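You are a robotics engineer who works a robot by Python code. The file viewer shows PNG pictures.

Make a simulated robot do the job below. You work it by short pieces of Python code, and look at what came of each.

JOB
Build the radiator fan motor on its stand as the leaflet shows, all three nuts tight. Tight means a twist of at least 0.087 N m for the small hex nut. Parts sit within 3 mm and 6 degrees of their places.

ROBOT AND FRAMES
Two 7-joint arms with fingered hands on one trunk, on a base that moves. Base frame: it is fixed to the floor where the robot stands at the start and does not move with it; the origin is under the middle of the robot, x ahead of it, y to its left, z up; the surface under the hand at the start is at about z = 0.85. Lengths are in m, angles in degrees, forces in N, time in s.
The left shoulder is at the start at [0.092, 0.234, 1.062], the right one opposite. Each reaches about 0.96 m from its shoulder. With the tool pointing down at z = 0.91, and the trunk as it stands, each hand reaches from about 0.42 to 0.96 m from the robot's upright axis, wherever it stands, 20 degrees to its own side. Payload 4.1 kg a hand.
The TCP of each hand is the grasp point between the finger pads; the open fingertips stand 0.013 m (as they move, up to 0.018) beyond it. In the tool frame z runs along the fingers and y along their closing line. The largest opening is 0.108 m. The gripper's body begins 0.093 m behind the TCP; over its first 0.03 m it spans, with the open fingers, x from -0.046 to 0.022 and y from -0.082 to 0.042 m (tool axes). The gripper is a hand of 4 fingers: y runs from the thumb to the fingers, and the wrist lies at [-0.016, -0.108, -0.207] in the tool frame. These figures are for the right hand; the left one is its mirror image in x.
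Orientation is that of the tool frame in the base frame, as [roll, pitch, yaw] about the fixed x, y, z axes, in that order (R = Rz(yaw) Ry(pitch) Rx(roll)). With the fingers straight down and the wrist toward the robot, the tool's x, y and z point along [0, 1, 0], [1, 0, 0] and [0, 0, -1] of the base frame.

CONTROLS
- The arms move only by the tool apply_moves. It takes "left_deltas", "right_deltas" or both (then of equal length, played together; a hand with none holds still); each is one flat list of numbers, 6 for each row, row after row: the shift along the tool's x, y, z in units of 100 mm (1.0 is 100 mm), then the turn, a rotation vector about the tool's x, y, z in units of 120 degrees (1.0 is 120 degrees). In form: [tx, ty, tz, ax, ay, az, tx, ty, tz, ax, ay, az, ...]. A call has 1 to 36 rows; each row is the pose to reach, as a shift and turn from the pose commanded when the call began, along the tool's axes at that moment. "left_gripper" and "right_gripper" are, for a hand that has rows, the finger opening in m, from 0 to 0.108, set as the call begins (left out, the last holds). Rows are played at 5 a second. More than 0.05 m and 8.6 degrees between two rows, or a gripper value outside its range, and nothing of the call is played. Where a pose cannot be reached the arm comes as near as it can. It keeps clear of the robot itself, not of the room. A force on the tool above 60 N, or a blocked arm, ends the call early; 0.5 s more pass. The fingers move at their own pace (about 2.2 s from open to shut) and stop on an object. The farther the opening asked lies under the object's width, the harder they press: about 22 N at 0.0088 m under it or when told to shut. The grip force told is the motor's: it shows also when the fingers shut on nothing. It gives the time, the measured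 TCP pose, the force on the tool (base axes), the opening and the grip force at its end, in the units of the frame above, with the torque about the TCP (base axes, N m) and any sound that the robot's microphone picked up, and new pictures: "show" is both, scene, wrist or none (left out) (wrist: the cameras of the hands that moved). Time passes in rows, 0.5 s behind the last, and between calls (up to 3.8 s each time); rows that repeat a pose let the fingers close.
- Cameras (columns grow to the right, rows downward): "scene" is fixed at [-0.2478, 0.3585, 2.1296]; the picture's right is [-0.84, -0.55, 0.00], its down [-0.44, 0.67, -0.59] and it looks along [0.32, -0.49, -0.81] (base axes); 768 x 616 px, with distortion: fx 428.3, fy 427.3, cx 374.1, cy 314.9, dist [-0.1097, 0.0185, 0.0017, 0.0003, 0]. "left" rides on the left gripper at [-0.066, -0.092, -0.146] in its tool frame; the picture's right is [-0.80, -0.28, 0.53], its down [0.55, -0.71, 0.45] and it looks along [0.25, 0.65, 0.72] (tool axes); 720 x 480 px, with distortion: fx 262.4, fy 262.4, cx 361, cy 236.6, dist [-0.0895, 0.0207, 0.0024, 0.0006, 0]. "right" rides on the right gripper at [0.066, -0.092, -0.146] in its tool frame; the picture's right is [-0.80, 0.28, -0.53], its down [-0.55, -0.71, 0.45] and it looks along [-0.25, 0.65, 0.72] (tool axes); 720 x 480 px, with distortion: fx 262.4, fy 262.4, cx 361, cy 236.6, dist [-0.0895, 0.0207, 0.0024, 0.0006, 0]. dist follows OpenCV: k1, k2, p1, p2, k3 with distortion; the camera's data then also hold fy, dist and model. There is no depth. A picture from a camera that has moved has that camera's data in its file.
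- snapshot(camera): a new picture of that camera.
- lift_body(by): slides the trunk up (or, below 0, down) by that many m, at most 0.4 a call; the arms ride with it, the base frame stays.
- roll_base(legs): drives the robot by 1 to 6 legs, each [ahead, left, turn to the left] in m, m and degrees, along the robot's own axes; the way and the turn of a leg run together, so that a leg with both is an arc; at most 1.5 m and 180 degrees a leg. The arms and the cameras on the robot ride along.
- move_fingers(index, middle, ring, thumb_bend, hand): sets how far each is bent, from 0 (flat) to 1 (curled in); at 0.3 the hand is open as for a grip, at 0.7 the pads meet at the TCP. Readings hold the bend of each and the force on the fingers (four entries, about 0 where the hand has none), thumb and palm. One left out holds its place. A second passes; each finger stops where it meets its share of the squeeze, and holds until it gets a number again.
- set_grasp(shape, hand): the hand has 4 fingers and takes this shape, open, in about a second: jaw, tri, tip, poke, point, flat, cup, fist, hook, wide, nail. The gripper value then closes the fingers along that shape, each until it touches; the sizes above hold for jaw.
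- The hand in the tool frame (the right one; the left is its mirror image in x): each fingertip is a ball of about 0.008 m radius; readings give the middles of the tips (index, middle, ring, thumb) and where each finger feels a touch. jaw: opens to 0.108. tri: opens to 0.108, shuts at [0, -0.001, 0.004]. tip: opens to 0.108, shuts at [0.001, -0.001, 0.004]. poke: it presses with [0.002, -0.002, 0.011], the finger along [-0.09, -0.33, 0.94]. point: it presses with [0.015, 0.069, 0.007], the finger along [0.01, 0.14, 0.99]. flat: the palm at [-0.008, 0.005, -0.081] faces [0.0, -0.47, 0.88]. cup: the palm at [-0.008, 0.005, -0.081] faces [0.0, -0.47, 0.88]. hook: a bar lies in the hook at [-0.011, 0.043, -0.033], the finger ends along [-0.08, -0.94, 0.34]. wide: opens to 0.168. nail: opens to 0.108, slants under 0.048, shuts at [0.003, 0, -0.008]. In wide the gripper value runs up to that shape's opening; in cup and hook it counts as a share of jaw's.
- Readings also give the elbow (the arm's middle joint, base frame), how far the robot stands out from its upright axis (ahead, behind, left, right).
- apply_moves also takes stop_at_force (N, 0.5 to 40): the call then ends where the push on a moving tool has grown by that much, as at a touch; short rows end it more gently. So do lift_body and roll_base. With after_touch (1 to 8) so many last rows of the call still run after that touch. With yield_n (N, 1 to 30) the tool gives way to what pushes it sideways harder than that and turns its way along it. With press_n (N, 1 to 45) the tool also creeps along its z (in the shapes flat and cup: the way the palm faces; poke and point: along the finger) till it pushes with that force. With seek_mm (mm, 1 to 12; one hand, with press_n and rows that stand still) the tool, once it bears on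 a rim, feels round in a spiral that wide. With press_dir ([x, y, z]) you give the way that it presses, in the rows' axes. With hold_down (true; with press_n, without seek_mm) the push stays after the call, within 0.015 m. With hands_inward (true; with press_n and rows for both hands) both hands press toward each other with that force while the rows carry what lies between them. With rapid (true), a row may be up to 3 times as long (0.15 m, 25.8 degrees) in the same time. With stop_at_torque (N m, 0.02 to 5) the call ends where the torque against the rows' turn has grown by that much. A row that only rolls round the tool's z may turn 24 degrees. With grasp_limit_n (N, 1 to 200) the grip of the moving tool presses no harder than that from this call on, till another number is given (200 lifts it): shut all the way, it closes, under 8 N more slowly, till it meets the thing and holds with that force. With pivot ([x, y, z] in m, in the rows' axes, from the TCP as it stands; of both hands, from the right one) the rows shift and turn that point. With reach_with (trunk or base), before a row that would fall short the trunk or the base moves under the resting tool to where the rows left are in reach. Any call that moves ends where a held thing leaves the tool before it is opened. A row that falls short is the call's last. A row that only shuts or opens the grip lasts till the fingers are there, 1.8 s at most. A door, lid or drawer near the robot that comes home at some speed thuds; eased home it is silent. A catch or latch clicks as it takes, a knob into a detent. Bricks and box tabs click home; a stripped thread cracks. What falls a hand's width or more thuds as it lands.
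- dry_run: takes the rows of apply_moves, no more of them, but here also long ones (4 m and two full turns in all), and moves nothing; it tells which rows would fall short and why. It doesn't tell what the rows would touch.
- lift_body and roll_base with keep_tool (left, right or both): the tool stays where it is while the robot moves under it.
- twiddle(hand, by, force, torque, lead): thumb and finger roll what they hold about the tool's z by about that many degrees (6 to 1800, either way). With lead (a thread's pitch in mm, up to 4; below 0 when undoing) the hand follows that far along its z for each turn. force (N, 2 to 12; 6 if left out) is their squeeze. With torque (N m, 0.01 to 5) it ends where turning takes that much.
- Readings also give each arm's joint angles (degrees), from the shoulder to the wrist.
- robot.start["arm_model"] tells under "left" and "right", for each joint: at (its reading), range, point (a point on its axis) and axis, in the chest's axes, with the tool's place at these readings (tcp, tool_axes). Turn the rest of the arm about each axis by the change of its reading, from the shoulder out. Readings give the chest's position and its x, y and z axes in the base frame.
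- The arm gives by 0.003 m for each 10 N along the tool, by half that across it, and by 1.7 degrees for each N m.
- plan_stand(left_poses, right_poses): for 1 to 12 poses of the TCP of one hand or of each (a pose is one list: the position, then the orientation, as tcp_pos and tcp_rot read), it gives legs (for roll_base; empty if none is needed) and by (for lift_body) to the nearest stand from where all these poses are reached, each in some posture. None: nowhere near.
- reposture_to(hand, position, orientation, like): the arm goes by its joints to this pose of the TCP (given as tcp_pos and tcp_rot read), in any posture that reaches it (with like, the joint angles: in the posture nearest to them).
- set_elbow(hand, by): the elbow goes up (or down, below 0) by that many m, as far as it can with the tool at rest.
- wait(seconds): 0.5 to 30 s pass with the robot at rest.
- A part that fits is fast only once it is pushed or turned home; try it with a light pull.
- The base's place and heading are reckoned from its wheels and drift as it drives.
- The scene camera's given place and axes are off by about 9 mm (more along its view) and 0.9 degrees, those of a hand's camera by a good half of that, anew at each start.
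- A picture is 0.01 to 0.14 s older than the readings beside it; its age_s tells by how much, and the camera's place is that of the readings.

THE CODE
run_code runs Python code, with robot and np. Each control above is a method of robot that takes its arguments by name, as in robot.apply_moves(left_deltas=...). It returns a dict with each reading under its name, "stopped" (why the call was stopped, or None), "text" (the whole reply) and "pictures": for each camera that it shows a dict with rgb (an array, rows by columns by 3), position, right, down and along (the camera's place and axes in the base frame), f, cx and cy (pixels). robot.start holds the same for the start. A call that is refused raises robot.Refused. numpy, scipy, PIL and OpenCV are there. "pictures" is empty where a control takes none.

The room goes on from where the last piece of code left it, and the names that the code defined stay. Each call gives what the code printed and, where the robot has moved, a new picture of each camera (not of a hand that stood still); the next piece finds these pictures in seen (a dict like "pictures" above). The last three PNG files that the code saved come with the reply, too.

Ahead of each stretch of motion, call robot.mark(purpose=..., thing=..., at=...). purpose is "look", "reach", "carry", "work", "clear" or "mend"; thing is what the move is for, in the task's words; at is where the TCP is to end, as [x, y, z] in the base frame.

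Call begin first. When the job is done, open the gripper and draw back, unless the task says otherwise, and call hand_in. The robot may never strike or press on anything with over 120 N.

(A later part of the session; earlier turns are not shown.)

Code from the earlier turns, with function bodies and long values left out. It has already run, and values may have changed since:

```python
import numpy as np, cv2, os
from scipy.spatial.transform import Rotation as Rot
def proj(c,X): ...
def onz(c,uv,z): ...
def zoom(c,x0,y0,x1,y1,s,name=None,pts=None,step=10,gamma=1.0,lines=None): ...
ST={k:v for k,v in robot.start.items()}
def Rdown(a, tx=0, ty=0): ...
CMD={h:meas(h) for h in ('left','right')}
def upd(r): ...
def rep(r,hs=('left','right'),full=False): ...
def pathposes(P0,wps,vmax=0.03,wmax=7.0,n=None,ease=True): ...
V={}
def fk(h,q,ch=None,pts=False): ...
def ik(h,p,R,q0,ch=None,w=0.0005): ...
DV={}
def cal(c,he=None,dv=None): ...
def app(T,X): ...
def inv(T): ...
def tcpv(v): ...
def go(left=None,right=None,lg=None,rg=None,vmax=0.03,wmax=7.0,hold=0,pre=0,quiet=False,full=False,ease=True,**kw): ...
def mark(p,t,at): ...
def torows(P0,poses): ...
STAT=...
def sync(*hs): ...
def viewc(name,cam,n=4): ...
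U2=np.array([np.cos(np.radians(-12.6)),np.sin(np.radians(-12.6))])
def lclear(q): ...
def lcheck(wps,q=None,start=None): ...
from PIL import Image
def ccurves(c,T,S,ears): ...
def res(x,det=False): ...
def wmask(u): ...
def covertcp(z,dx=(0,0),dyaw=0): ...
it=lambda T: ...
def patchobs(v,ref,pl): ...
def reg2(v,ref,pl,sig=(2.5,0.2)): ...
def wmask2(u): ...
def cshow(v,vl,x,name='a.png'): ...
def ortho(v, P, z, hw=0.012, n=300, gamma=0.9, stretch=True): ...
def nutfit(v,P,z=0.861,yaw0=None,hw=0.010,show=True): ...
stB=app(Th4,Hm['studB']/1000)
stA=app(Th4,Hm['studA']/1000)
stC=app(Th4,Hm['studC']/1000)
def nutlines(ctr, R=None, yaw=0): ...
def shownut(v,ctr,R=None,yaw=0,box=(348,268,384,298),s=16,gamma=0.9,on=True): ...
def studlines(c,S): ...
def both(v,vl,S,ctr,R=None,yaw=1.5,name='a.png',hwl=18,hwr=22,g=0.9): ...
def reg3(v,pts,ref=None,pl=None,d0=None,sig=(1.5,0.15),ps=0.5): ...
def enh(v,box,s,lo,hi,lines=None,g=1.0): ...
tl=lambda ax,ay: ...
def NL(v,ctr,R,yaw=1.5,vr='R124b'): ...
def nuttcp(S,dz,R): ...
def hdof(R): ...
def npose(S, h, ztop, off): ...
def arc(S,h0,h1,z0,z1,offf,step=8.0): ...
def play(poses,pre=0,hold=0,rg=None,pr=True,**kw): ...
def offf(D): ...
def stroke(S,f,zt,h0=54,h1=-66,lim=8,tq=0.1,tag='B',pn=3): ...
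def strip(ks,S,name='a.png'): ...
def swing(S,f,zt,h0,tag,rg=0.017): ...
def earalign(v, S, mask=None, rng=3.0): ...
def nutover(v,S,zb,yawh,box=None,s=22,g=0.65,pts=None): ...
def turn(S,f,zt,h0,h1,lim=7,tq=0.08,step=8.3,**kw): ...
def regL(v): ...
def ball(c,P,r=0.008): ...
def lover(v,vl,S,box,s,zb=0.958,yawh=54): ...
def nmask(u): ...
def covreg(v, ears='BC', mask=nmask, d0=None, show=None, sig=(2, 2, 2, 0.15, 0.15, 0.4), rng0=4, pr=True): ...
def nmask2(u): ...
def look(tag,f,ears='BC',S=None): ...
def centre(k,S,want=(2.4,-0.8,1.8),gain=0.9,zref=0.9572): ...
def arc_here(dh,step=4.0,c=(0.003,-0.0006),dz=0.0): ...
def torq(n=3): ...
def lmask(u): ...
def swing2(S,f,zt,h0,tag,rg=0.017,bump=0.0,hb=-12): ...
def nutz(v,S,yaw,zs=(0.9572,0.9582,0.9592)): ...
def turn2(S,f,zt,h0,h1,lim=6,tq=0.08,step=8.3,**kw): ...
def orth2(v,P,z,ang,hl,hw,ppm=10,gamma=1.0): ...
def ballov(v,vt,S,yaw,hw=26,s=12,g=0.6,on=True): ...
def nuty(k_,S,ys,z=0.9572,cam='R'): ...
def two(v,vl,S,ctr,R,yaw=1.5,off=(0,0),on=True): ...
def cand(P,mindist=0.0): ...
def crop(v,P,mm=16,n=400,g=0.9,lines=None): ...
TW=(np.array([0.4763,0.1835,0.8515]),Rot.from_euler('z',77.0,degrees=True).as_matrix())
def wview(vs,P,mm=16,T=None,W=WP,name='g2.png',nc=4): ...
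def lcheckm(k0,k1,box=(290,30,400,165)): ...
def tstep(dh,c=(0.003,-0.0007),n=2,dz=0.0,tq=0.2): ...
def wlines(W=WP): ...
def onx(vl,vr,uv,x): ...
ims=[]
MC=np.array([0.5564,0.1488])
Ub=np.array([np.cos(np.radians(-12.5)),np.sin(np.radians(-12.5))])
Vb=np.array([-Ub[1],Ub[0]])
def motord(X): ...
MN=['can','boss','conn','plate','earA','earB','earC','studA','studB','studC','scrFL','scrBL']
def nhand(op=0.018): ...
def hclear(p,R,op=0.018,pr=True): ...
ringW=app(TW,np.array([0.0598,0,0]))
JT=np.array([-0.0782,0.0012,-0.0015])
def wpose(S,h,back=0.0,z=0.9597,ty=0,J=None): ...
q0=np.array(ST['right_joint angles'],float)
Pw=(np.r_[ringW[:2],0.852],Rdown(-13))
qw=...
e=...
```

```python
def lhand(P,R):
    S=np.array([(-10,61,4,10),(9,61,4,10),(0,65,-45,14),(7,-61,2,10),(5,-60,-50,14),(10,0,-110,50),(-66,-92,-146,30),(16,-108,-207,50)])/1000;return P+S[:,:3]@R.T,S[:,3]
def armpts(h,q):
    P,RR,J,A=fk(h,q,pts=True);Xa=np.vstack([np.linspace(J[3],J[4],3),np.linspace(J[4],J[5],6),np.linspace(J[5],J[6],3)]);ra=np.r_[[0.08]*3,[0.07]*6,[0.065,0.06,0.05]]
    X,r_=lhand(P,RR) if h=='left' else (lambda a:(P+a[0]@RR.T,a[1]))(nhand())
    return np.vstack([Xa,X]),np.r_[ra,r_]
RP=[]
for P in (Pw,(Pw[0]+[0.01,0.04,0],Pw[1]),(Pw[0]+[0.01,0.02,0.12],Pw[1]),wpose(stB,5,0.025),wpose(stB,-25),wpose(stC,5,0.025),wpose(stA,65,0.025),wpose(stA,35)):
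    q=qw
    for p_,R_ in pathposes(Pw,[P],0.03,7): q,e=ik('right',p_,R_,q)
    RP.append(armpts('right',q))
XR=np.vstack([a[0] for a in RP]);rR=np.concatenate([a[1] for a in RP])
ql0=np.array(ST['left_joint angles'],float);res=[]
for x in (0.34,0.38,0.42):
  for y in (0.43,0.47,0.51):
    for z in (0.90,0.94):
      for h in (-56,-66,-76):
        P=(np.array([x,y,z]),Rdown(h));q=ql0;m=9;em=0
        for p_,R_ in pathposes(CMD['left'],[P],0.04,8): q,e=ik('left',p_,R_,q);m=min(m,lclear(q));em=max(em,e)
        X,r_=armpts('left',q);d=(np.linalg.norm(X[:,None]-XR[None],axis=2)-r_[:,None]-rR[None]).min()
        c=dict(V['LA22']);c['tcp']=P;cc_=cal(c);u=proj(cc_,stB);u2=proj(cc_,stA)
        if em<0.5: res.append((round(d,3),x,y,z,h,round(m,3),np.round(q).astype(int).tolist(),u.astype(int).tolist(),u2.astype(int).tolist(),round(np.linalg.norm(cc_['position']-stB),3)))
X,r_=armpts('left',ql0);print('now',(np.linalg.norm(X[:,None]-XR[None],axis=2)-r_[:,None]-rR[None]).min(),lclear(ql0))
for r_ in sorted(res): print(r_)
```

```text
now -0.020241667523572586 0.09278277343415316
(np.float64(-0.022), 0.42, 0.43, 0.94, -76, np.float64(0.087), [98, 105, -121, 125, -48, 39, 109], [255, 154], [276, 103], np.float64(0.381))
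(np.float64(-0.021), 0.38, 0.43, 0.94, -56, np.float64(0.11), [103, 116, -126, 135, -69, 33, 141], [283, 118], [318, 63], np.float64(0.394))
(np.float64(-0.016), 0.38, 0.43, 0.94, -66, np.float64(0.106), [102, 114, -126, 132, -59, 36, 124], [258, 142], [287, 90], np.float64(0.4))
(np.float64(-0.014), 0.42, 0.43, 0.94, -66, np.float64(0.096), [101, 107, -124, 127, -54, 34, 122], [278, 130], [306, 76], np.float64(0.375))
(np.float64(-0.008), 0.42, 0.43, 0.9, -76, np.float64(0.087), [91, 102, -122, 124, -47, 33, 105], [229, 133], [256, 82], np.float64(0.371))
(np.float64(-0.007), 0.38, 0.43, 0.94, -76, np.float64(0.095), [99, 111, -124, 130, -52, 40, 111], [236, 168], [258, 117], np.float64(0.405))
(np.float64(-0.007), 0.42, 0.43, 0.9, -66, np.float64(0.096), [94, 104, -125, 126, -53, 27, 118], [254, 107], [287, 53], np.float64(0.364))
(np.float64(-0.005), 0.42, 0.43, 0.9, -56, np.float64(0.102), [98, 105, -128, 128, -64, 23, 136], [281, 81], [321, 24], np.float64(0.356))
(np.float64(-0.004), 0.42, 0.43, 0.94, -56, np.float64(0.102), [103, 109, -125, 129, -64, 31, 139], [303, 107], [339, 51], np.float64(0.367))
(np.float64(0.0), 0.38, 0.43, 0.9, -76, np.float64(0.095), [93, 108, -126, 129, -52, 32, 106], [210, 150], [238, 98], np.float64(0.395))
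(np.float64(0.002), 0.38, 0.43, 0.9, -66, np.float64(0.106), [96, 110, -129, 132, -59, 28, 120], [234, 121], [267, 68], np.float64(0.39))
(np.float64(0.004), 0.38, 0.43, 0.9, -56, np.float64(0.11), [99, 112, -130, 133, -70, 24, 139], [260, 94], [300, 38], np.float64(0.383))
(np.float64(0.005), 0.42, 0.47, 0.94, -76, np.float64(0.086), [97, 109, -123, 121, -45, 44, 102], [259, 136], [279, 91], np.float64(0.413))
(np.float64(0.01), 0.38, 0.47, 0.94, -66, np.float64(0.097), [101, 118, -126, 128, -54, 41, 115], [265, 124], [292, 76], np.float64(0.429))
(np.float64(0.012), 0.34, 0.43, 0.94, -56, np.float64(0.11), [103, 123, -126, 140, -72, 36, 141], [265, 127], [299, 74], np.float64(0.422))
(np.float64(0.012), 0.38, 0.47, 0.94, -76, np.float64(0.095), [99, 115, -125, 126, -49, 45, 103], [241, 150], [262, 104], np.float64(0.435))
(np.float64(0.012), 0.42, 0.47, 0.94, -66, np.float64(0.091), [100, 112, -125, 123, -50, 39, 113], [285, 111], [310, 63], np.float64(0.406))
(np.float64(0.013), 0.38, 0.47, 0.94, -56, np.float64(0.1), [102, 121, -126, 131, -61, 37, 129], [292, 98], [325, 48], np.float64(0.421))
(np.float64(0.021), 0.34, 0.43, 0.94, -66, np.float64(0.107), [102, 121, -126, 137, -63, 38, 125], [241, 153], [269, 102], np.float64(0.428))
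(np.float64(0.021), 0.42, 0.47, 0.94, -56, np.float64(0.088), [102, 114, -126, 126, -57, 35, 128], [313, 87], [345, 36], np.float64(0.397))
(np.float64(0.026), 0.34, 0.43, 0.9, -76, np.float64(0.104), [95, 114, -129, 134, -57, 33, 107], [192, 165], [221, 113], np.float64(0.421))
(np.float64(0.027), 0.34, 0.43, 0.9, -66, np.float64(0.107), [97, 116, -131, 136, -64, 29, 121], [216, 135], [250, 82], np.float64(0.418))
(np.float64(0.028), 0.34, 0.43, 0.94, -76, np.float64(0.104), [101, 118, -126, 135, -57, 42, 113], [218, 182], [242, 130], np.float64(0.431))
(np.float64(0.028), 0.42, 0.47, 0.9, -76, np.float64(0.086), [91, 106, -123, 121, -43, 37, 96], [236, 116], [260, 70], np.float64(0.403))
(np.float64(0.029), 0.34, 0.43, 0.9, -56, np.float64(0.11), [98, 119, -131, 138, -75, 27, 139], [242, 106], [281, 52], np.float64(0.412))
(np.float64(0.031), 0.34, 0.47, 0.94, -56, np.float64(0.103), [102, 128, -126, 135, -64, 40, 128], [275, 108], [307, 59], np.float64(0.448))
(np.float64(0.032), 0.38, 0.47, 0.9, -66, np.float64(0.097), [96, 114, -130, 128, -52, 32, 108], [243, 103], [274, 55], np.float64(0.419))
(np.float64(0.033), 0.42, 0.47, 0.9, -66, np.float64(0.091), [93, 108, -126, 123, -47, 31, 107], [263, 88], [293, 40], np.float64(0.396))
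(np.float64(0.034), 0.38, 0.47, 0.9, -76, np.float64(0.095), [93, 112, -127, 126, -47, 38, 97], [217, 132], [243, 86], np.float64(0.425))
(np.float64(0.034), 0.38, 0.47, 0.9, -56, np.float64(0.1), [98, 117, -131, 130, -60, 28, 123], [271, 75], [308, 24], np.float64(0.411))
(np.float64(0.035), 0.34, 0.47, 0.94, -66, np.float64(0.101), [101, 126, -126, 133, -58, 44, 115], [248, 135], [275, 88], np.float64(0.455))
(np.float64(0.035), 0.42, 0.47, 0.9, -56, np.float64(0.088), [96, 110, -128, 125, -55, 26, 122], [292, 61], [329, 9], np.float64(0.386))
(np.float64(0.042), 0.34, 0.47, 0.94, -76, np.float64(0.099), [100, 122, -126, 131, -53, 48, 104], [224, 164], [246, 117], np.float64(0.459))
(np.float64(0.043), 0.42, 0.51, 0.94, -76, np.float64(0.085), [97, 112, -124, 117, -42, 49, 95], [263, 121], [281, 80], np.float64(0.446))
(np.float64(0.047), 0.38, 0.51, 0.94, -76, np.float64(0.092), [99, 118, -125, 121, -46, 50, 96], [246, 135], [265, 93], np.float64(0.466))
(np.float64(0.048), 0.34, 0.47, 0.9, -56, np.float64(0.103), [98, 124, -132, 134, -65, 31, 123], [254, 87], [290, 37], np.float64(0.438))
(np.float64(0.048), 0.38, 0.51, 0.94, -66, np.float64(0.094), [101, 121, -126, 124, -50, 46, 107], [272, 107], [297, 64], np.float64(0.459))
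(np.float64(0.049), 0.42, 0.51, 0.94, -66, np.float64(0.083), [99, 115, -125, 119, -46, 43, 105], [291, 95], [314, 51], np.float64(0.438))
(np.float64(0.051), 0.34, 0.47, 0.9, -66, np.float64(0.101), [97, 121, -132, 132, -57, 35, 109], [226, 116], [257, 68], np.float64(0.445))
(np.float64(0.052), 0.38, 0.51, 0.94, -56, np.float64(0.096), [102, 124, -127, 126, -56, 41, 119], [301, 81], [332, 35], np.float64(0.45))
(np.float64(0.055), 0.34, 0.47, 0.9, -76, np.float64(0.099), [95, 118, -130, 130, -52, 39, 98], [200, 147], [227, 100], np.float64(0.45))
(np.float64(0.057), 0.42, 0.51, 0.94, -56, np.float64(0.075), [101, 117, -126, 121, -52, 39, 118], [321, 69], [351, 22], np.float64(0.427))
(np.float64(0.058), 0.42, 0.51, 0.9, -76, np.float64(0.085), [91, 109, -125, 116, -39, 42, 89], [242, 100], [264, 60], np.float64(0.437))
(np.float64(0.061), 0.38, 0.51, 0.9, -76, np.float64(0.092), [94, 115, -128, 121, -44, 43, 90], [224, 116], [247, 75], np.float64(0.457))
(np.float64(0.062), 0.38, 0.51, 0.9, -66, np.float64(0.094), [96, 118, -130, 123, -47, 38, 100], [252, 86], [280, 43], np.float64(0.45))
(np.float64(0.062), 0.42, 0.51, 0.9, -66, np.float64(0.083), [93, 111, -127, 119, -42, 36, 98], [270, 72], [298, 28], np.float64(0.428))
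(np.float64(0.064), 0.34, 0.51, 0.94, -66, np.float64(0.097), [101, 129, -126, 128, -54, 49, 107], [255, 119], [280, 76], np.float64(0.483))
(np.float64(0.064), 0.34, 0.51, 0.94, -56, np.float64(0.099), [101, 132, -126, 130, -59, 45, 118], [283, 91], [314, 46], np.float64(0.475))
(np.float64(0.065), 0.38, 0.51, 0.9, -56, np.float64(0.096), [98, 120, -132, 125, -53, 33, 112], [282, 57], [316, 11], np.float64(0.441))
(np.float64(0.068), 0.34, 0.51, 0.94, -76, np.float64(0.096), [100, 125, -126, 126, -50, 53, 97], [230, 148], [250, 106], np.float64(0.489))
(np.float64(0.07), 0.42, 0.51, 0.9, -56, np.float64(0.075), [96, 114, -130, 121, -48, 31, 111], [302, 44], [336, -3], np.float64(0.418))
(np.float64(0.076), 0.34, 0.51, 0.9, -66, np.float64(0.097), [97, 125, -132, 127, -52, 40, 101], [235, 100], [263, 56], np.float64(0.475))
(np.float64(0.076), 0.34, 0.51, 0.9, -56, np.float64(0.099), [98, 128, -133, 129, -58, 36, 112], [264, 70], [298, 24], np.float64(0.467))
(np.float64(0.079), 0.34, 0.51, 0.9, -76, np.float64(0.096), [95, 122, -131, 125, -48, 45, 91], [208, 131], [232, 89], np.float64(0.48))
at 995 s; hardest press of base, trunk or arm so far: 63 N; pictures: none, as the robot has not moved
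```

```python
Rr_=Rdown(-13,-4,-8);pr_=np.r_[ringW[:2],0.872]-Rdown(-13)@[0.002,0,0]-[0.001,0.0005,0]
u3=np.r_[Vb,0];U3=np.r_[Ub,0]
p,R=CMD['right']
wR=[(p+[0,0,0.018],Rdown(-58)),(np.array([0.497,0.185,0.992]),Rdown(-32)),(pr_+0.02*u3-0.012*U3+[0,0,0.085],Rdown(-14,-4,-8)),(pr_+0.006*u3-0.004*U3+[0,0,0.03],Rr_),(pr_,Rr_)]
wL=[(np.array([0.36,0.49,0.905]),Rdown(-62))]
for p_,R_ in pathposes(CMD['right'],wR+[(pr_-[0,0,0.02],Rr_)],0.015,7): print(np.round(p_,3),end=' ');hclear(p_,R_,0.02)
lcheck(wL)
N=len(pathposes(CMD['right'],wR,0.022,7));print(N)
print(robot.dry_run(right_deltas=torows(CMD['right'],pathposes(CMD['right'],wR,0.022,7)),left_deltas=torows(CMD['left'],pathposes(CMD['left'],wL,0.022,7,n=N)))['text'][:300])
```

```text
[0.517 0.098 0.972] studA 12.2 can 17.2 earA 18.5
[0.517 0.098 0.98 ] studA 18.8 can 25.1 earA 26.1
[0.516 0.099 0.983] studA 20.8 can 27.8 earA 28.2
[0.515 0.105 0.985] studA 21.0 earA 29.6 can 30.0
[0.513 0.115 0.987] studA 22.2 can 31.3 earA 31.5
[0.51  0.128 0.989] studA 26.1 can 33.0 earA 34.2
[0.506 0.144 0.99 ] boss 30.5 studA 33.4 can 34.5
[0.502 0.161 0.991] boss 28.0 can 35.4 studA 44.1
[0.499 0.178 0.992] boss 29.4 can 35.9 studB 47.7
[0.496 0.192 0.992] boss 34.3 can 35.9 studB 38.8
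[0.492 0.208 0.989] studB 30.0 can 35.3 earB 37.6
[0.489 0.225 0.984] studB 25.2 earB 32.8 can 35.5
[0.485 0.241 0.977] studB 27.6 earB 32.3 can 41.3
[0.483 0.253 0.969] studB 34.8 earB 36.3 can 49.2
[0.481 0.261 0.961] earB 40.1 studB 40.9 can 54.8
[0.481 0.261 0.952] earB 39.0 studB 41.2 can 54.5
[0.482 0.258 0.94 ] earB 34.4 studB 37.1 can 45.9
[0.483 0.253 0.926] earB 28.8 studB 31.2 can 35.7
[0.485 0.249 0.912] earB 23.9 studB 26.2 can 28.4
[0.486 0.246 0.9  ] earB 19.9 studB 22.2 can 24.5
[0.487 0.242 0.889] earB 16.2 studB 18.8 can 20.9
[0.488 0.24  0.878] earB 13.5 studB 15.1 can 17.7
[0.488 0.239 0.869] earB 11.2 studB 13.0 can 16.7
[0.488 0.239 0.86 ] earB 9.7 plate 12.5 studB 12.7
[0.488 0.239 0.852] plate 8.6 earB 9.2 scrFL 11.8
[0.442 0.402 0.918] clear 0.098 elbow [0.19 0.71 1.28] [ 101.  100. -126.  128.  -66.   24.  144.] err 0.0
[0.421 0.425 0.914] clear 0.117 elbow [0.16 0.72 1.27] [  99.  106. -127.  129.  -63.   26.  134.] err 0.0
[0.397 0.45  0.911] clear 0.122 elbow [0.11 0.73 1.26] [  98.  112. -128.  129.  -59.   29.  124.] err 0.0
[0.376 0.473 0.907] clear 0.131 elbow [0.08 0.72 1.26] [  98.  117. -130.  129.  -56.   32.  116.] err 0.0
[0.36  0.49  0.905] clear 0.142 elbow [0.05 0.72 1.25] [  98.  121. -131.  129.  -55.   36.  110.] err 0.0
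16
every row is in reach
left fingertips at the last pose, as now bent (base frame): [[0.377, 0.43, 0.903], [0.394, 0.439, 0.901], [0.377, 0.509, 0.965], [0.334, 0.546, 0.904]]
right fingertips at the last pose, as now bent (base frame): [[0.506, 0.238, 0.88], [0.48, 0.238, 0.924], [0.472, 0.224, 0.935
at 995 s; hardest press of base, trunk or arm so far: 63 N; pictures: scene
```

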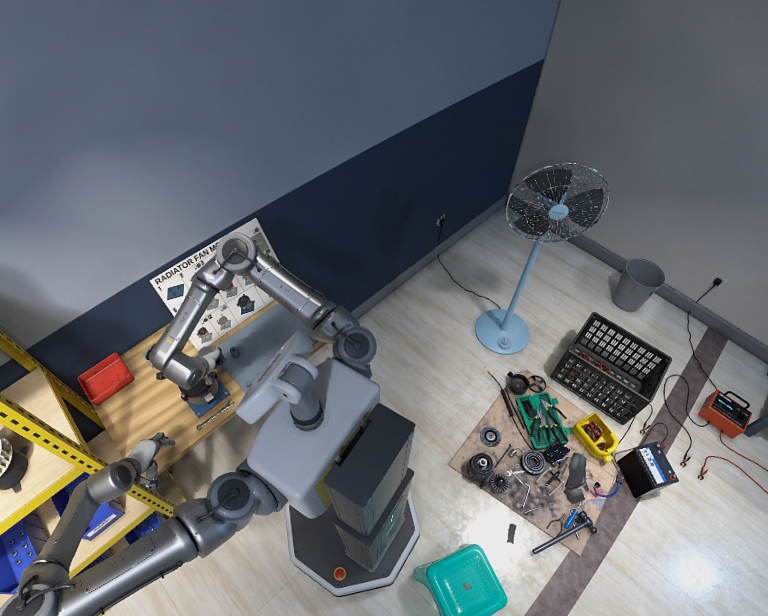

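```python
mark('reach','wrench: its ring end, to draw it out from the stand',pr_-[0,0,0.02])
PR=pathposes(CMD['right'],wR,0.018,7);PR=PR+[PR[-1]];PL=pathposes(CMD['left'],wL,0.02,7,n=11);PL=PL+[PL[-1]]*(len(PR)-len(PL))
r=upd(robot.apply_moves(right_deltas=torows(CMD['right'],PR),left_deltas=torows(CMD['left'],PL),right_gripper=0.02,grasp_limit_n=6))
CMD['right']=PR[-1];CMD['left']=PL[-1];rep(r,full=True)
viewc('R160','right',12);viewc('L160','left',12);DV['L160']=DV['L145'].copy();DV['R160']=np.array([1.5,1.0,-1.5,0,0,0])
L=[app(TW,X) for X in wlines()]
Image.fromarray(np.hstack([crop('R160',ringW,30,700,lines=L),crop('L160',np.array([0.52,0.19,0.9]),110,700,lines=L)])).save('i3.png')
```

```text
t 999.5 stopped: None
  > left joints allow a turn about the tool's z of: [210.0, -20.0]
  > right joints allow a turn about the tool's z of: [260.0, -80.0]
  > hardest press of base, trunk or arm so far: 63 N
  > stops so far: 1
left [0.3576, 0.4889, 0.9051] [179.9, 0.3, 28.4] F [0.6, 0.7, -0.3] T [0.0, -0.04, 0.0] open 0.1022 grip 0.0
   tips [[-0.0101, 0.0607, 0.0044], [0.0087, 0.0605, 0.0041], [0.0267, -0.0083, -0.0592], [0.0075, -0.0609, 0.0025]] ff [0.1, 0.1, 0.0, 0.0, 0.0, 0.1] bend [0.31, 0.3, 0.95, 0.32] 
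   q [89.5, 121.5, -124.5, 130.1, -52.8, 33.5, 108.5] elbow [0.0509, 0.7204, 1.2651]
right [0.4875, 0.2382, 0.8721] [176.1, 8.1, 76.8] F [-0.6, 0.3, 0.0] T [-0.01, -0.03, -0.03] open 0.0188 grip 0.0
   tips [[0.0024, 0.0172, -0.007], [-0.0103, -0.0034, -0.0507], [-0.027, -0.0086, -0.0595], [0.0012, -0.0186, -0.0083]] ff [0.0, 0.1, 0.0, 0.0, 0.0, 0.1] bend [0.7, 0.93, 0.95, 0.29] 
   q [112.3, 6.0, -100.4, 97.1, -105.9, 86.0, -53.7] elbow [0.4612, 0.0309, 1.2764]
at 1000 s; hardest press of base, trunk or arm so far: 63 N; pictures: scene, right, left, i3.png
```

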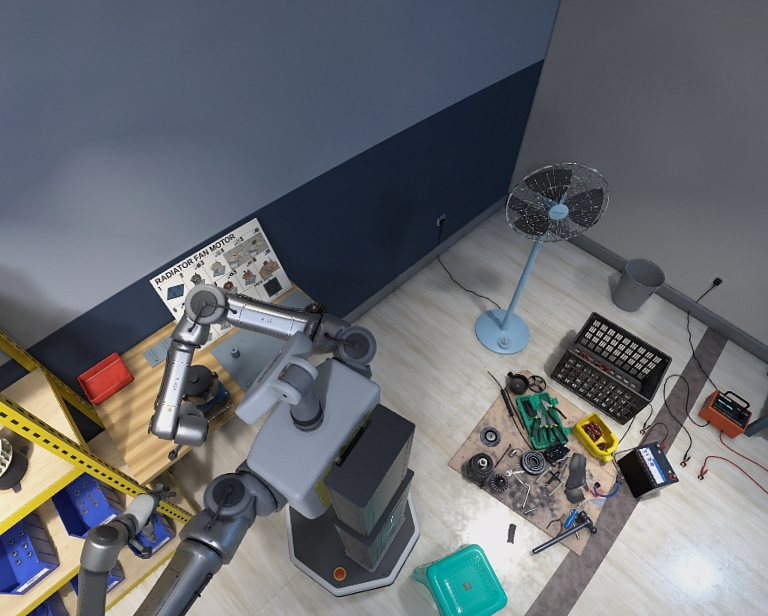

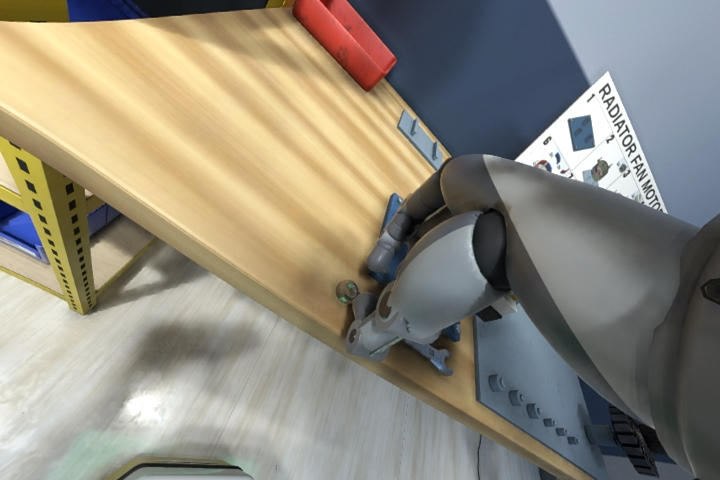

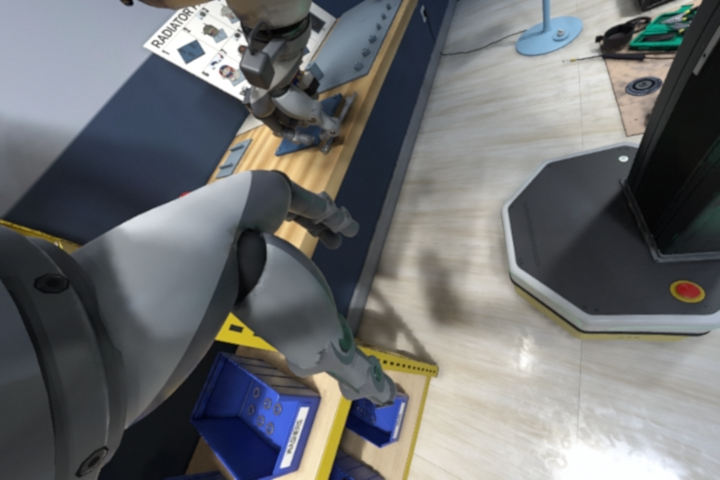

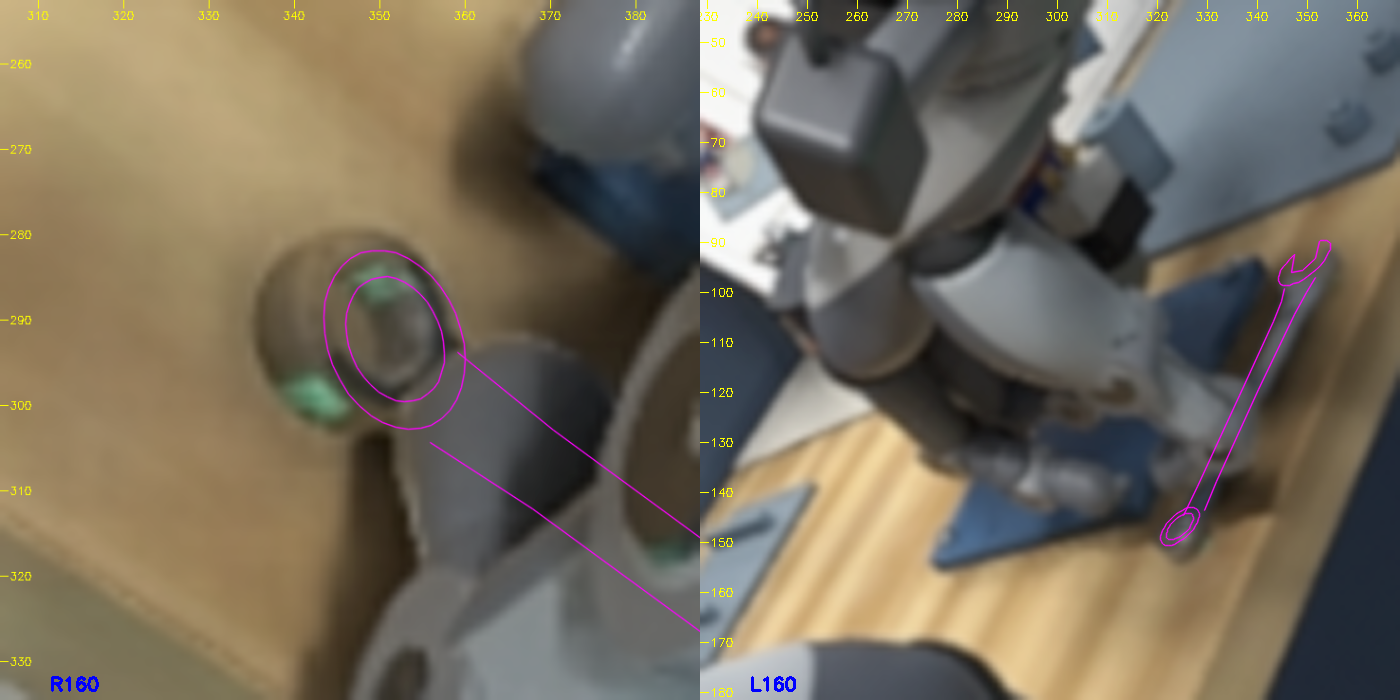

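```python
DV['R160']=np.array([0,0,-1.5,0,0,0]);Qr=np.reshape(onz(cal('R160'),np.array([349.7,290.7]),0.857),3);print(Qr,ringW)
pg=np.r_[Qr[:2],0.8565]-Rdown(-13)@[0.002,-0.0005,0];print(np.round((pg-CMD['right'][0])*1000,1));hclear(pg-[0,0,0.004],Rr_,0.02)
r=go(right=[(pg,Rr_)],vmax=0.006,hold=1,stop_at_force=3)
pd=[float(x) for x in Rr_.T@[0,0,-1]]
if not r['stopped']: r=go(right=[CMD['right']],hold=4,press_n=2,press_dir=pd,full=True)
sync('right');print(CMD['right'][0])
viewc('R161','right',12);zoom(V['R161'],330,250,400,320,10,'i4.png',gamma=0.7);
```

```text
[0.4883 0.2432 0.857 ] [0.4898 0.2418 0.8515]
[  0.1   1.8 -15.5]
earB 9.8 plate 10.5 studB 13.3
t 1000.6 stopped: None
  > right joints allow a turn about the tool's z of: [280.0, -80.0]
  > hardest press of base, trunk or arm so far: 63 N
  > stops so far: 1
right [0.4889, 0.241, 0.8573] [176.1, 8.2, 76.8] F [0.7, -0.7, -0.6] T [0.02, 0.0, 0.0] open 0.0188 grip 0.1
   meas-cmd mm [ 0.5 -0.1  0.8] deg [-0.17  0.17  0.06] meanF None touch None
t 1001.9 stopped: None
  > right joints allow a turn about the tool's z of: [280.0, -80.0]
  > hardest press of base, trunk or arm so far: 63 N
  > stops so far: 1
right [0.487, 0.2401, 0.8541] [176.1, 8.1, 76.8] F [0.3, -0.6, 0.4] T [-0.03, 0.0, 0.02] open 0.0188 grip 0.1
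   tips [[0.0024, 0.0172, -0.007], [-0.0103, -0.0034, -0.0507], [-0.027, -0.0086, -0.0595], [0.0012, -0.0186, -0.0083]] ff [0.1, 0.1, 0.1, 0.0, 0.1, 0.0] bend [0.7, 0.93, 0.95, 0.29] 
   q [110.8, 4.4, -101.6, 95.7, -107.2, 85.4, -53.1] elbow [0.4602, 0.0342, 1.2631]
   meas-cmd mm [0. 0. 0.] deg [0. 0. 0.] meanF [-0.07, -0.14, -0.1] touch None
[0.4887 0.2411 0.8539]
at 1002 s; hardest press of base, trunk or arm so far: 63 N; pictures: scene, right, i4.png
```

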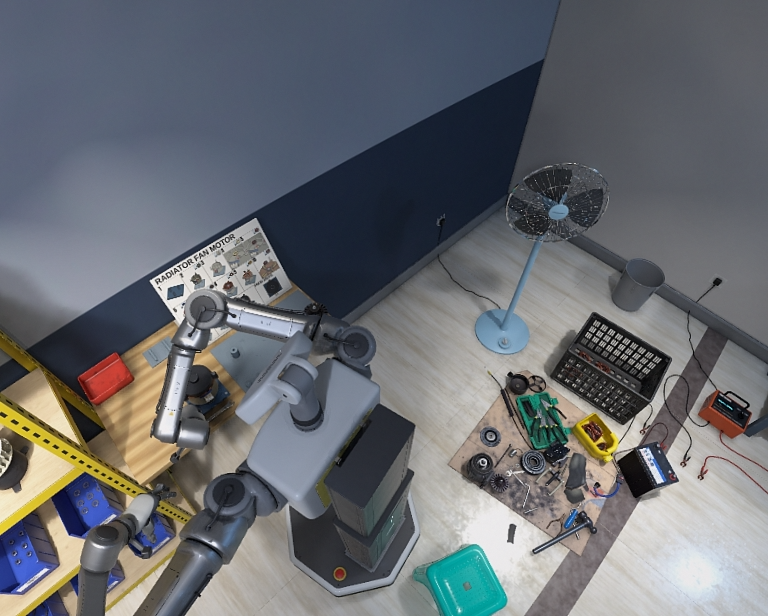

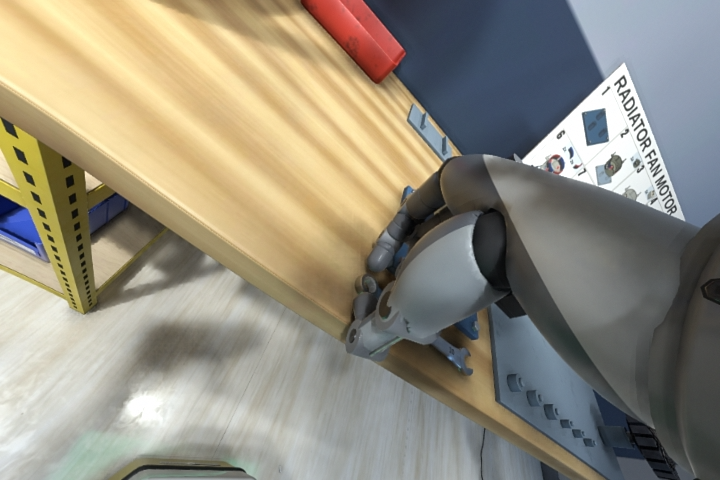

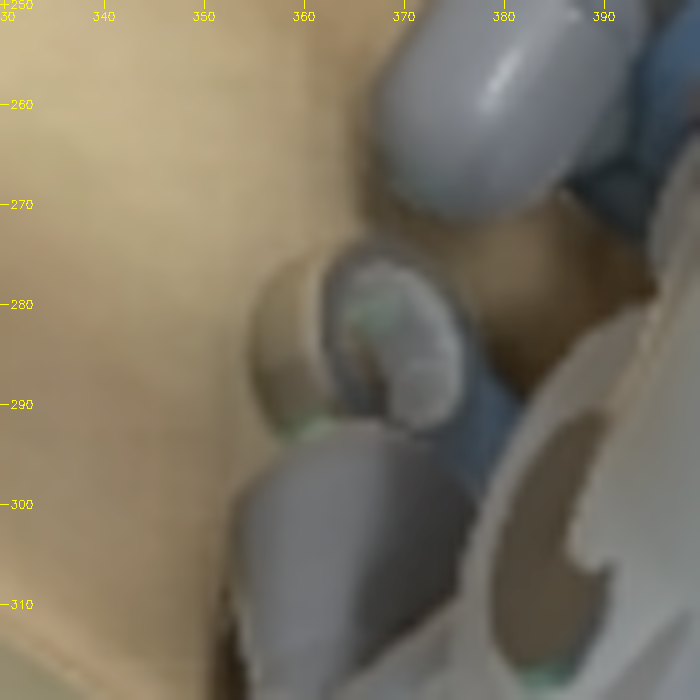

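```python
mark('carry','wrench: slide it out from beside the stand',CMD['right'][0]+0.045*u3-0.008*U3)
p,R=CMD['right'];r=play([(p-[0,0,0.0005],R)],hold=3,rg=0,grasp_limit_n=5)
r=go(right=[(p+0.045*u3-0.008*U3,R)],vmax=0.008,hold=1,full=True)
viewc('R162','right',12);viewc('L162','left',12);DV['L162']=DV['L145'].copy();DV['R162']=np.array([0,0,-1.5,0,0,0])
TW1=(np.r_[Qr[:2],0.8505]+0.045*u3-0.008*U3-TW[1]@[0.0598,0,0],TW[1]);L=[app(TW1,X) for X in wlines()]
zoom(V['R162'],330,250,510,400,7,'i5.png',gamma=0.8,lines=[proj(cal('R162'),X) for X in L],step=20);
```

```text
t 1003.8 hd -13.4 z 0.8540 op 0.0078 g 4.5 F [-0.6, -0.23, 2.0] T [-0.03, 0.0, -0.01] tips [[2.3, 11.0, -8.7], [0.4, -12.8, -9.4]] touch [[2.9, 6.7, -1.9], [0.2, -7.7, -3.8]]  
t 1005.4 stopped: None
  > right joints allow a turn about the tool's z of: [260.0, -90.0]
  > hardest press of base, trunk or arm so far: 63 N
  > stops so far: 1
right [0.4912, 0.2868, 0.8542] [176.1, 8.1, 76.6] F [-0.1, -1.5, 3.1] T [-0.01, -0.04, -0.02] open 0.0081 grip 5.1
   tips [[0.0037, 0.0115, -0.0063], [-0.01, -0.0027, -0.0618], [-0.0271, -0.0055, -0.0684], [0.0004, -0.0128, -0.0094]] ff [5.0, 0.1, 0.0, 0.0, 4.3, 0.0] bend [0.72, 1.0, 1.0, 0.29] 
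   q [111.0, -0.8, -99.9, 86.9, -105.5, 85.9, -57.1] elbow [0.4499, 0.0666, 1.2475]
   meas-cmd mm [0.6 0.1 0.3] deg [-0.08  0.13 -0.13] meanF None touch [[0.001, 0.0075, -0.0019], None, None, [-0.0009, -0.0068, -0.0022]]
at 1005 s; hardest press of base, trunk or arm so far: 63 N; pictures: scene, right, i5.png
```

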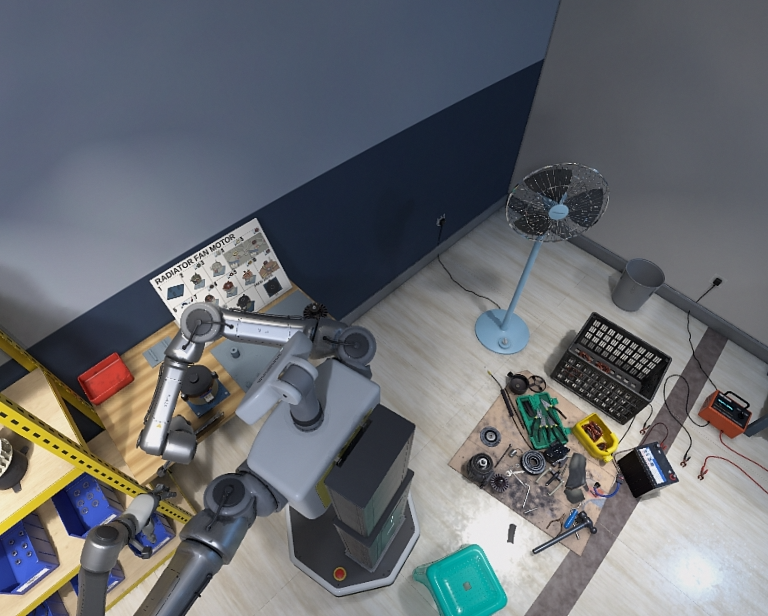

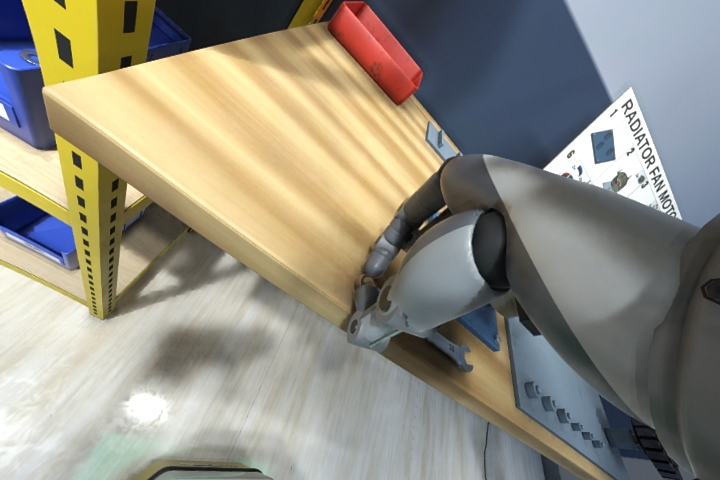

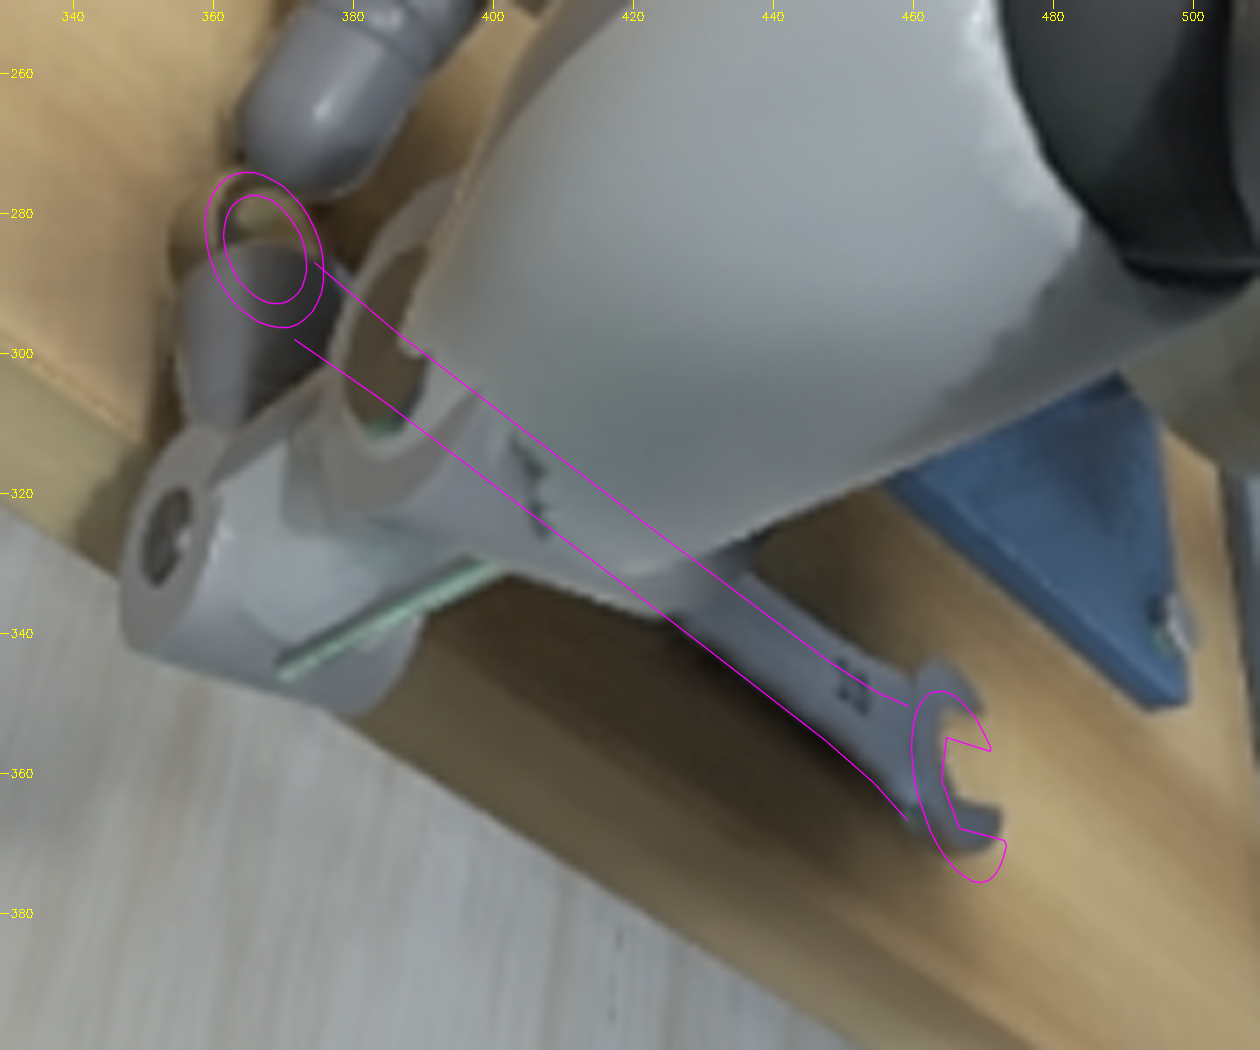

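```python
cj_=np.reshape(onz(cal('R162'),np.array([466.3,357.6]),0.8545),3);cr_=app(TW1,np.array([0.0598,0,0]))
# jaw centre lies 1.2 mm off the handle's line
az=np.degrees(np.arctan2(*(cr_-cj_)[1::-1]))-0.56;print(cj_,cr_,np.linalg.norm((cr_-cj_)[:2]),az)
Rw_=Rot.from_euler('z',az,degrees=True).as_matrix();TW1=(cr_-Rw_@[0.0598,0,0],Rw_)
Rh=Rdown(az-90);ph=app(TW1,np.array([0.018,0,0]))-Rh@[0.002,-0.0005,0];ph[2]=0.861
hclear(np.r_[ph[:2],0.852],Rh,0.018)
mark('reach','wrench: its handle',np.r_[ph[:2],0.853])
p,R=CMD['right']
r=go(right=[(p+[0,0,0.004]-0.006*u3,R),(ph,Rh)],pre=2,vmax=0.008,wmax=3,rg=0.018,hold=1,full=True)
viewc('R163','right',12);DV['R163']=np.array([0,0,-1.5,0,0,0]);L=[app(TW1,X) for X in wlines()]
zoom(V['R163'],290,230,490,380,7,'i6.png',gamma=0.8,lines=[proj(cal('R163'),X) for X in L],step=20);
```

```text
[0.4672 0.1707 0.8545] [0.4902 0.2889 0.8505] 0.12042285794856336 78.42358729798464
earB 9.1 can 10.6 plate 12.2
t 1008.6 stopped: None
  > right joints allow a turn about the tool's z of: [260.0, -130.0]
  > hardest press of base, trunk or arm so far: 63 N
  > stops so far: 1
right [0.4817, 0.2463, 0.8612] [-179.9, -0.1, 78.3] F [0.2, 0.2, 0.4] T [0.0, -0.03, -0.01] open 0.0182 grip 0.0
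   tips [[0.0018, 0.0169, -0.0077], [-0.0089, -0.0038, -0.0511], [-0.0268, -0.0084, -0.0601], [0.0007, -0.0173, -0.0086]] ff [0.1, 0.1, 0.1, 0.0, 0.0, 0.0] bend [0.71, 0.93, 0.95, 0.29] 
   q [109.5, 9.5, -99.5, 101.7, -110.5, 80.1, -48.8] elbow [0.4718, 0.0033, 1.2681]
   meas-cmd mm [-0.2  0.4  0.2] deg [ 0.12  0.08 -0.12] meanF None touch None
at 1009 s; hardest press of base, trunk or arm so far: 63 N; pictures: scene, right, i6.png
```

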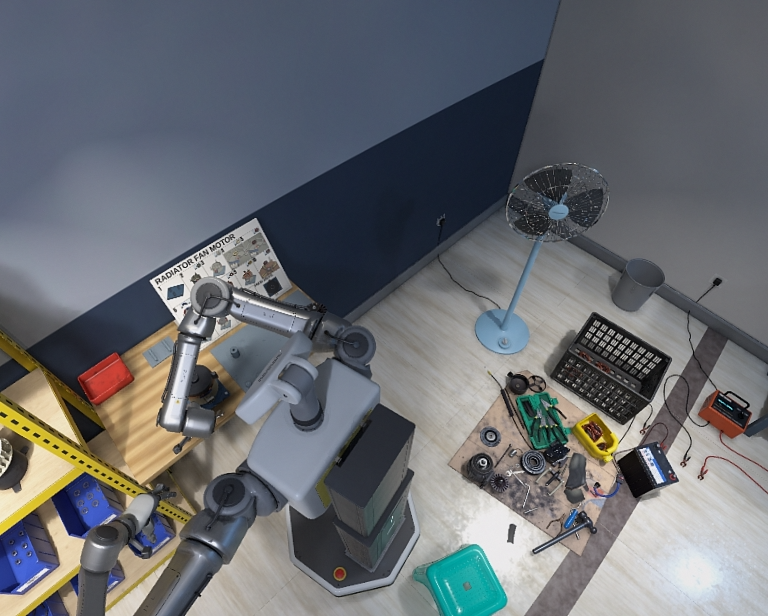

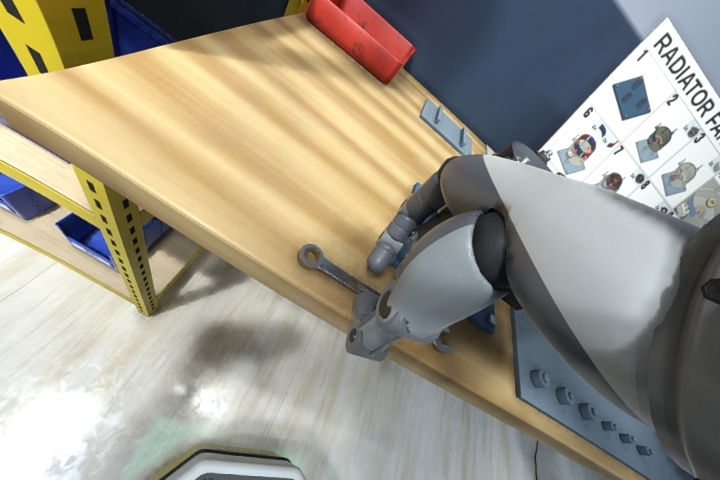

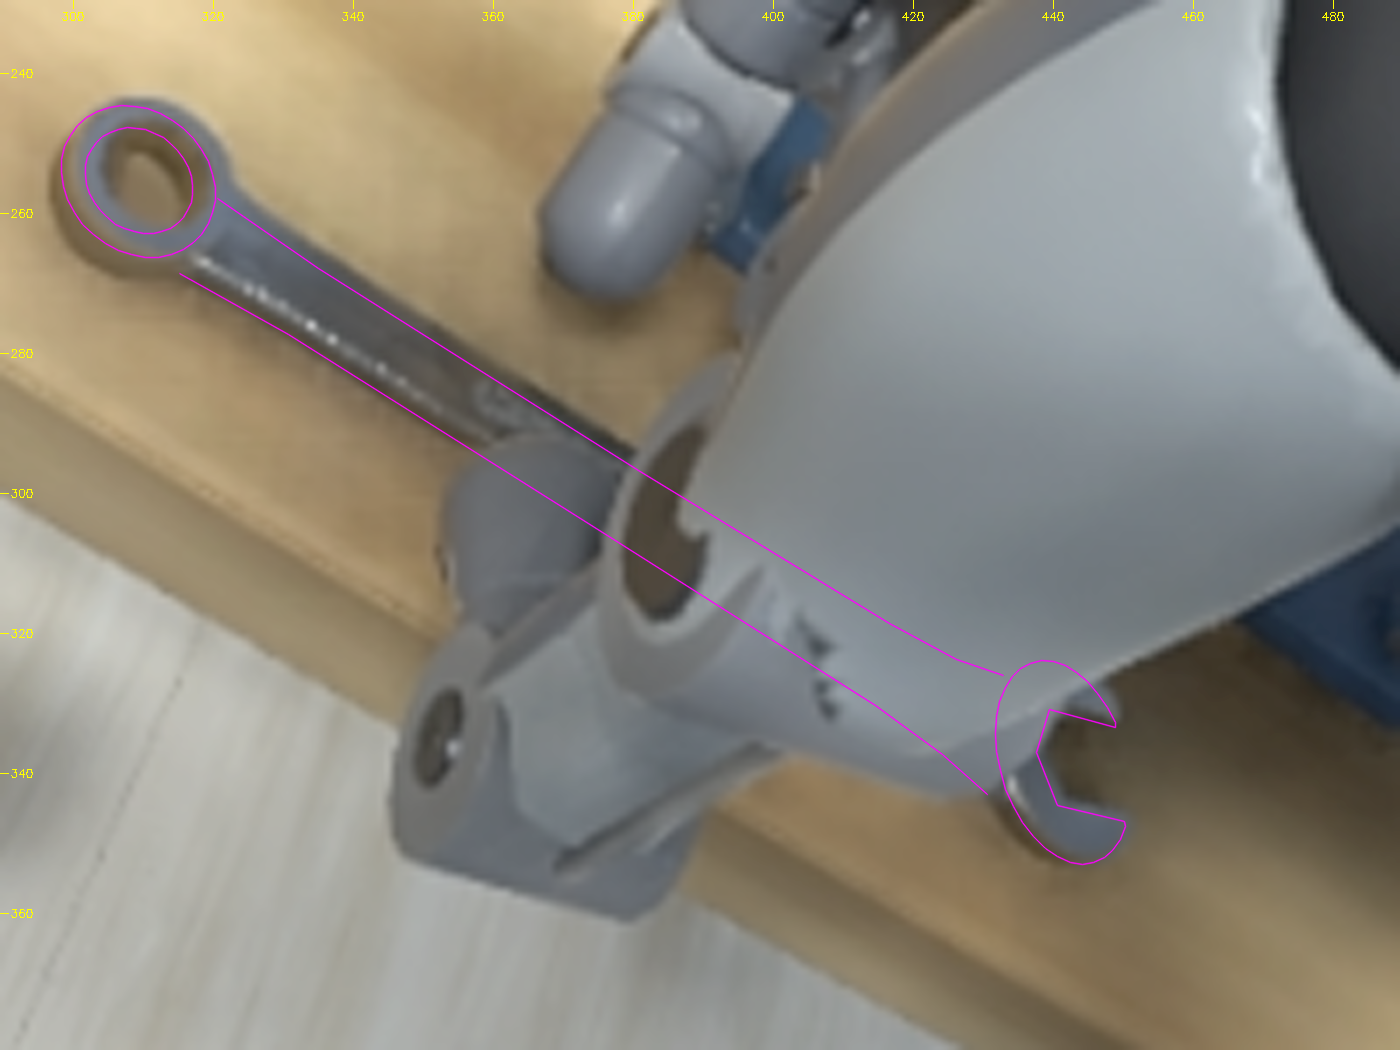

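```python
r=go(right=[(np.r_[ph[:2],0.855],Rh)],vmax=0.004,stop_at_force=3)
r=go(right=[CMD['right']],hold=5,press_n=3);sync('right')
r=go(right=[CMD['right']],hold=6,rg=0,grasp_limit_n=10,press_n=3,full=True);sync('right')
viewc('R164','right',12)
mark('carry','wrench to the first nut',wpose(stB,5,0.02)[0])
p,R=CMD['right'];r=go(right=[(p+[0,0,0.02],R)],vmax=0.005,ease=False,hold=1,full=True)
viewc('R165','right',12);viewc('L165','left',12);DV['L165']=DV['L145'].copy()
Image.fromarray(np.hstack([zoom(V[v],290,230,490,380,4,gamma=0.8,step=20) for v in ('R164','R165')])).save('i7.png')
```

```text
t 1009.3 stopped: None
  > right joints allow a turn about the tool's z of: [260.0, -140.0]
  > hardest press of base, trunk or arm so far: 63 N
  > stops so far: 1
right [0.4821, 0.244, 0.8557] [-179.9, 0.0, 78.3] F [0.4, -0.2, -0.4] T [0.02, 0.0, 0.0] open 0.0182 grip 0.1
   meas-cmd mm [ 0.2 -1.9  0.7] deg [ 0.02  0.1  -0.12] meanF None touch None
t 1010.7 stopped: None
  > right joints allow a turn about the tool's z of: [260.0, -160.0]
  > hardest press of base, trunk or arm so far: 63 N
  > stops so far: 1
right [0.4822, 0.2453, 0.852] [-179.9, -0.1, 78.3] F [1.2, -1.2, 2.4] T [0.0, -0.01, 0.0] open 0.0187 grip 0.1
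   meas-cmd mm [0. 0. 0.] deg [0. 0. 0.] meanF [0.18, 0.12, 0.38] touch [[0.0066, 0.0146, 0.0009], None, None, None]
t 1013.1 stopped: None
  > right joints allow a turn about the tool's z of: [260.0, -160.0]
  > hardest press of base, trunk or arm so far: 63 N
  > stops so far: 1
right [0.4811, 0.2452, 0.8515] [-179.9, -0.1, 78.3] F [0.2, -0.9, 2.7] T [0.02, 0.0, -0.03] open 0.0032 grip 4.7
   tips [[0.0029, 0.0102, -0.0074], [-0.0096, -0.0035, -0.0574], [-0.0269, -0.0066, -0.0653], [0.0023, -0.0103, -0.0085]] ff [5.9, 0.0, 0.0, 0.0, 6.8, 0.0] bend [0.73, 0.96, 0.98, 0.28] 
   q [108.7, 8.9, -100.2, 101.2, -111.3, 79.8, -48.3] elbow [0.4735, 0.0012, 1.2602]
   meas-cmd mm [0. 0. 0.] deg [0. 0. 0.] meanF [0.54, -0.35, 3.37] touch [[0.0035, 0.007, -0.0029], None, None, [-0.0006, -0.0049, -0.002]]
t 1014.7 stopped: None
  > right joints allow a turn about the tool's z of: [300.0, -100.0]
  > hardest press of base, trunk or arm so far: 63 N
  > stops so far: 1
right [0.4824, 0.2451, 0.8702] [-179.9, -0.1, 78.3] F [-0.9, 0.9, -0.9] T [-0.02, -0.04, -0.01] open 0.0026 grip 5.2
   tips [[0.0028, 0.0106, -0.007], [-0.0082, -0.0033, -0.0591], [-0.0268, -0.0067, -0.0659], [0.002, -0.0082, -0.0086]] ff [6.9, 0.0, 0.1, 0.0, 5.1, 0.0] bend [0.73, 0.98, 0.99, 0.29] 
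   q [110.3, 10.3, -98.8, 102.0, -109.6, 80.3, -49.5] elbow [0.4705, -0.002, 1.2741]
   meas-cmd mm [ 0.4 -0.6 -0.8] deg [ 0.12  0.08 -0.13] meanF None touch [[0.0, 0.0061, -0.0004], None, None, [0.0013, -0.004, -0.0017]]
at 1015 s; hardest press of base, trunk or arm so far: 63 N; pictures: scene, right, i7.png
```

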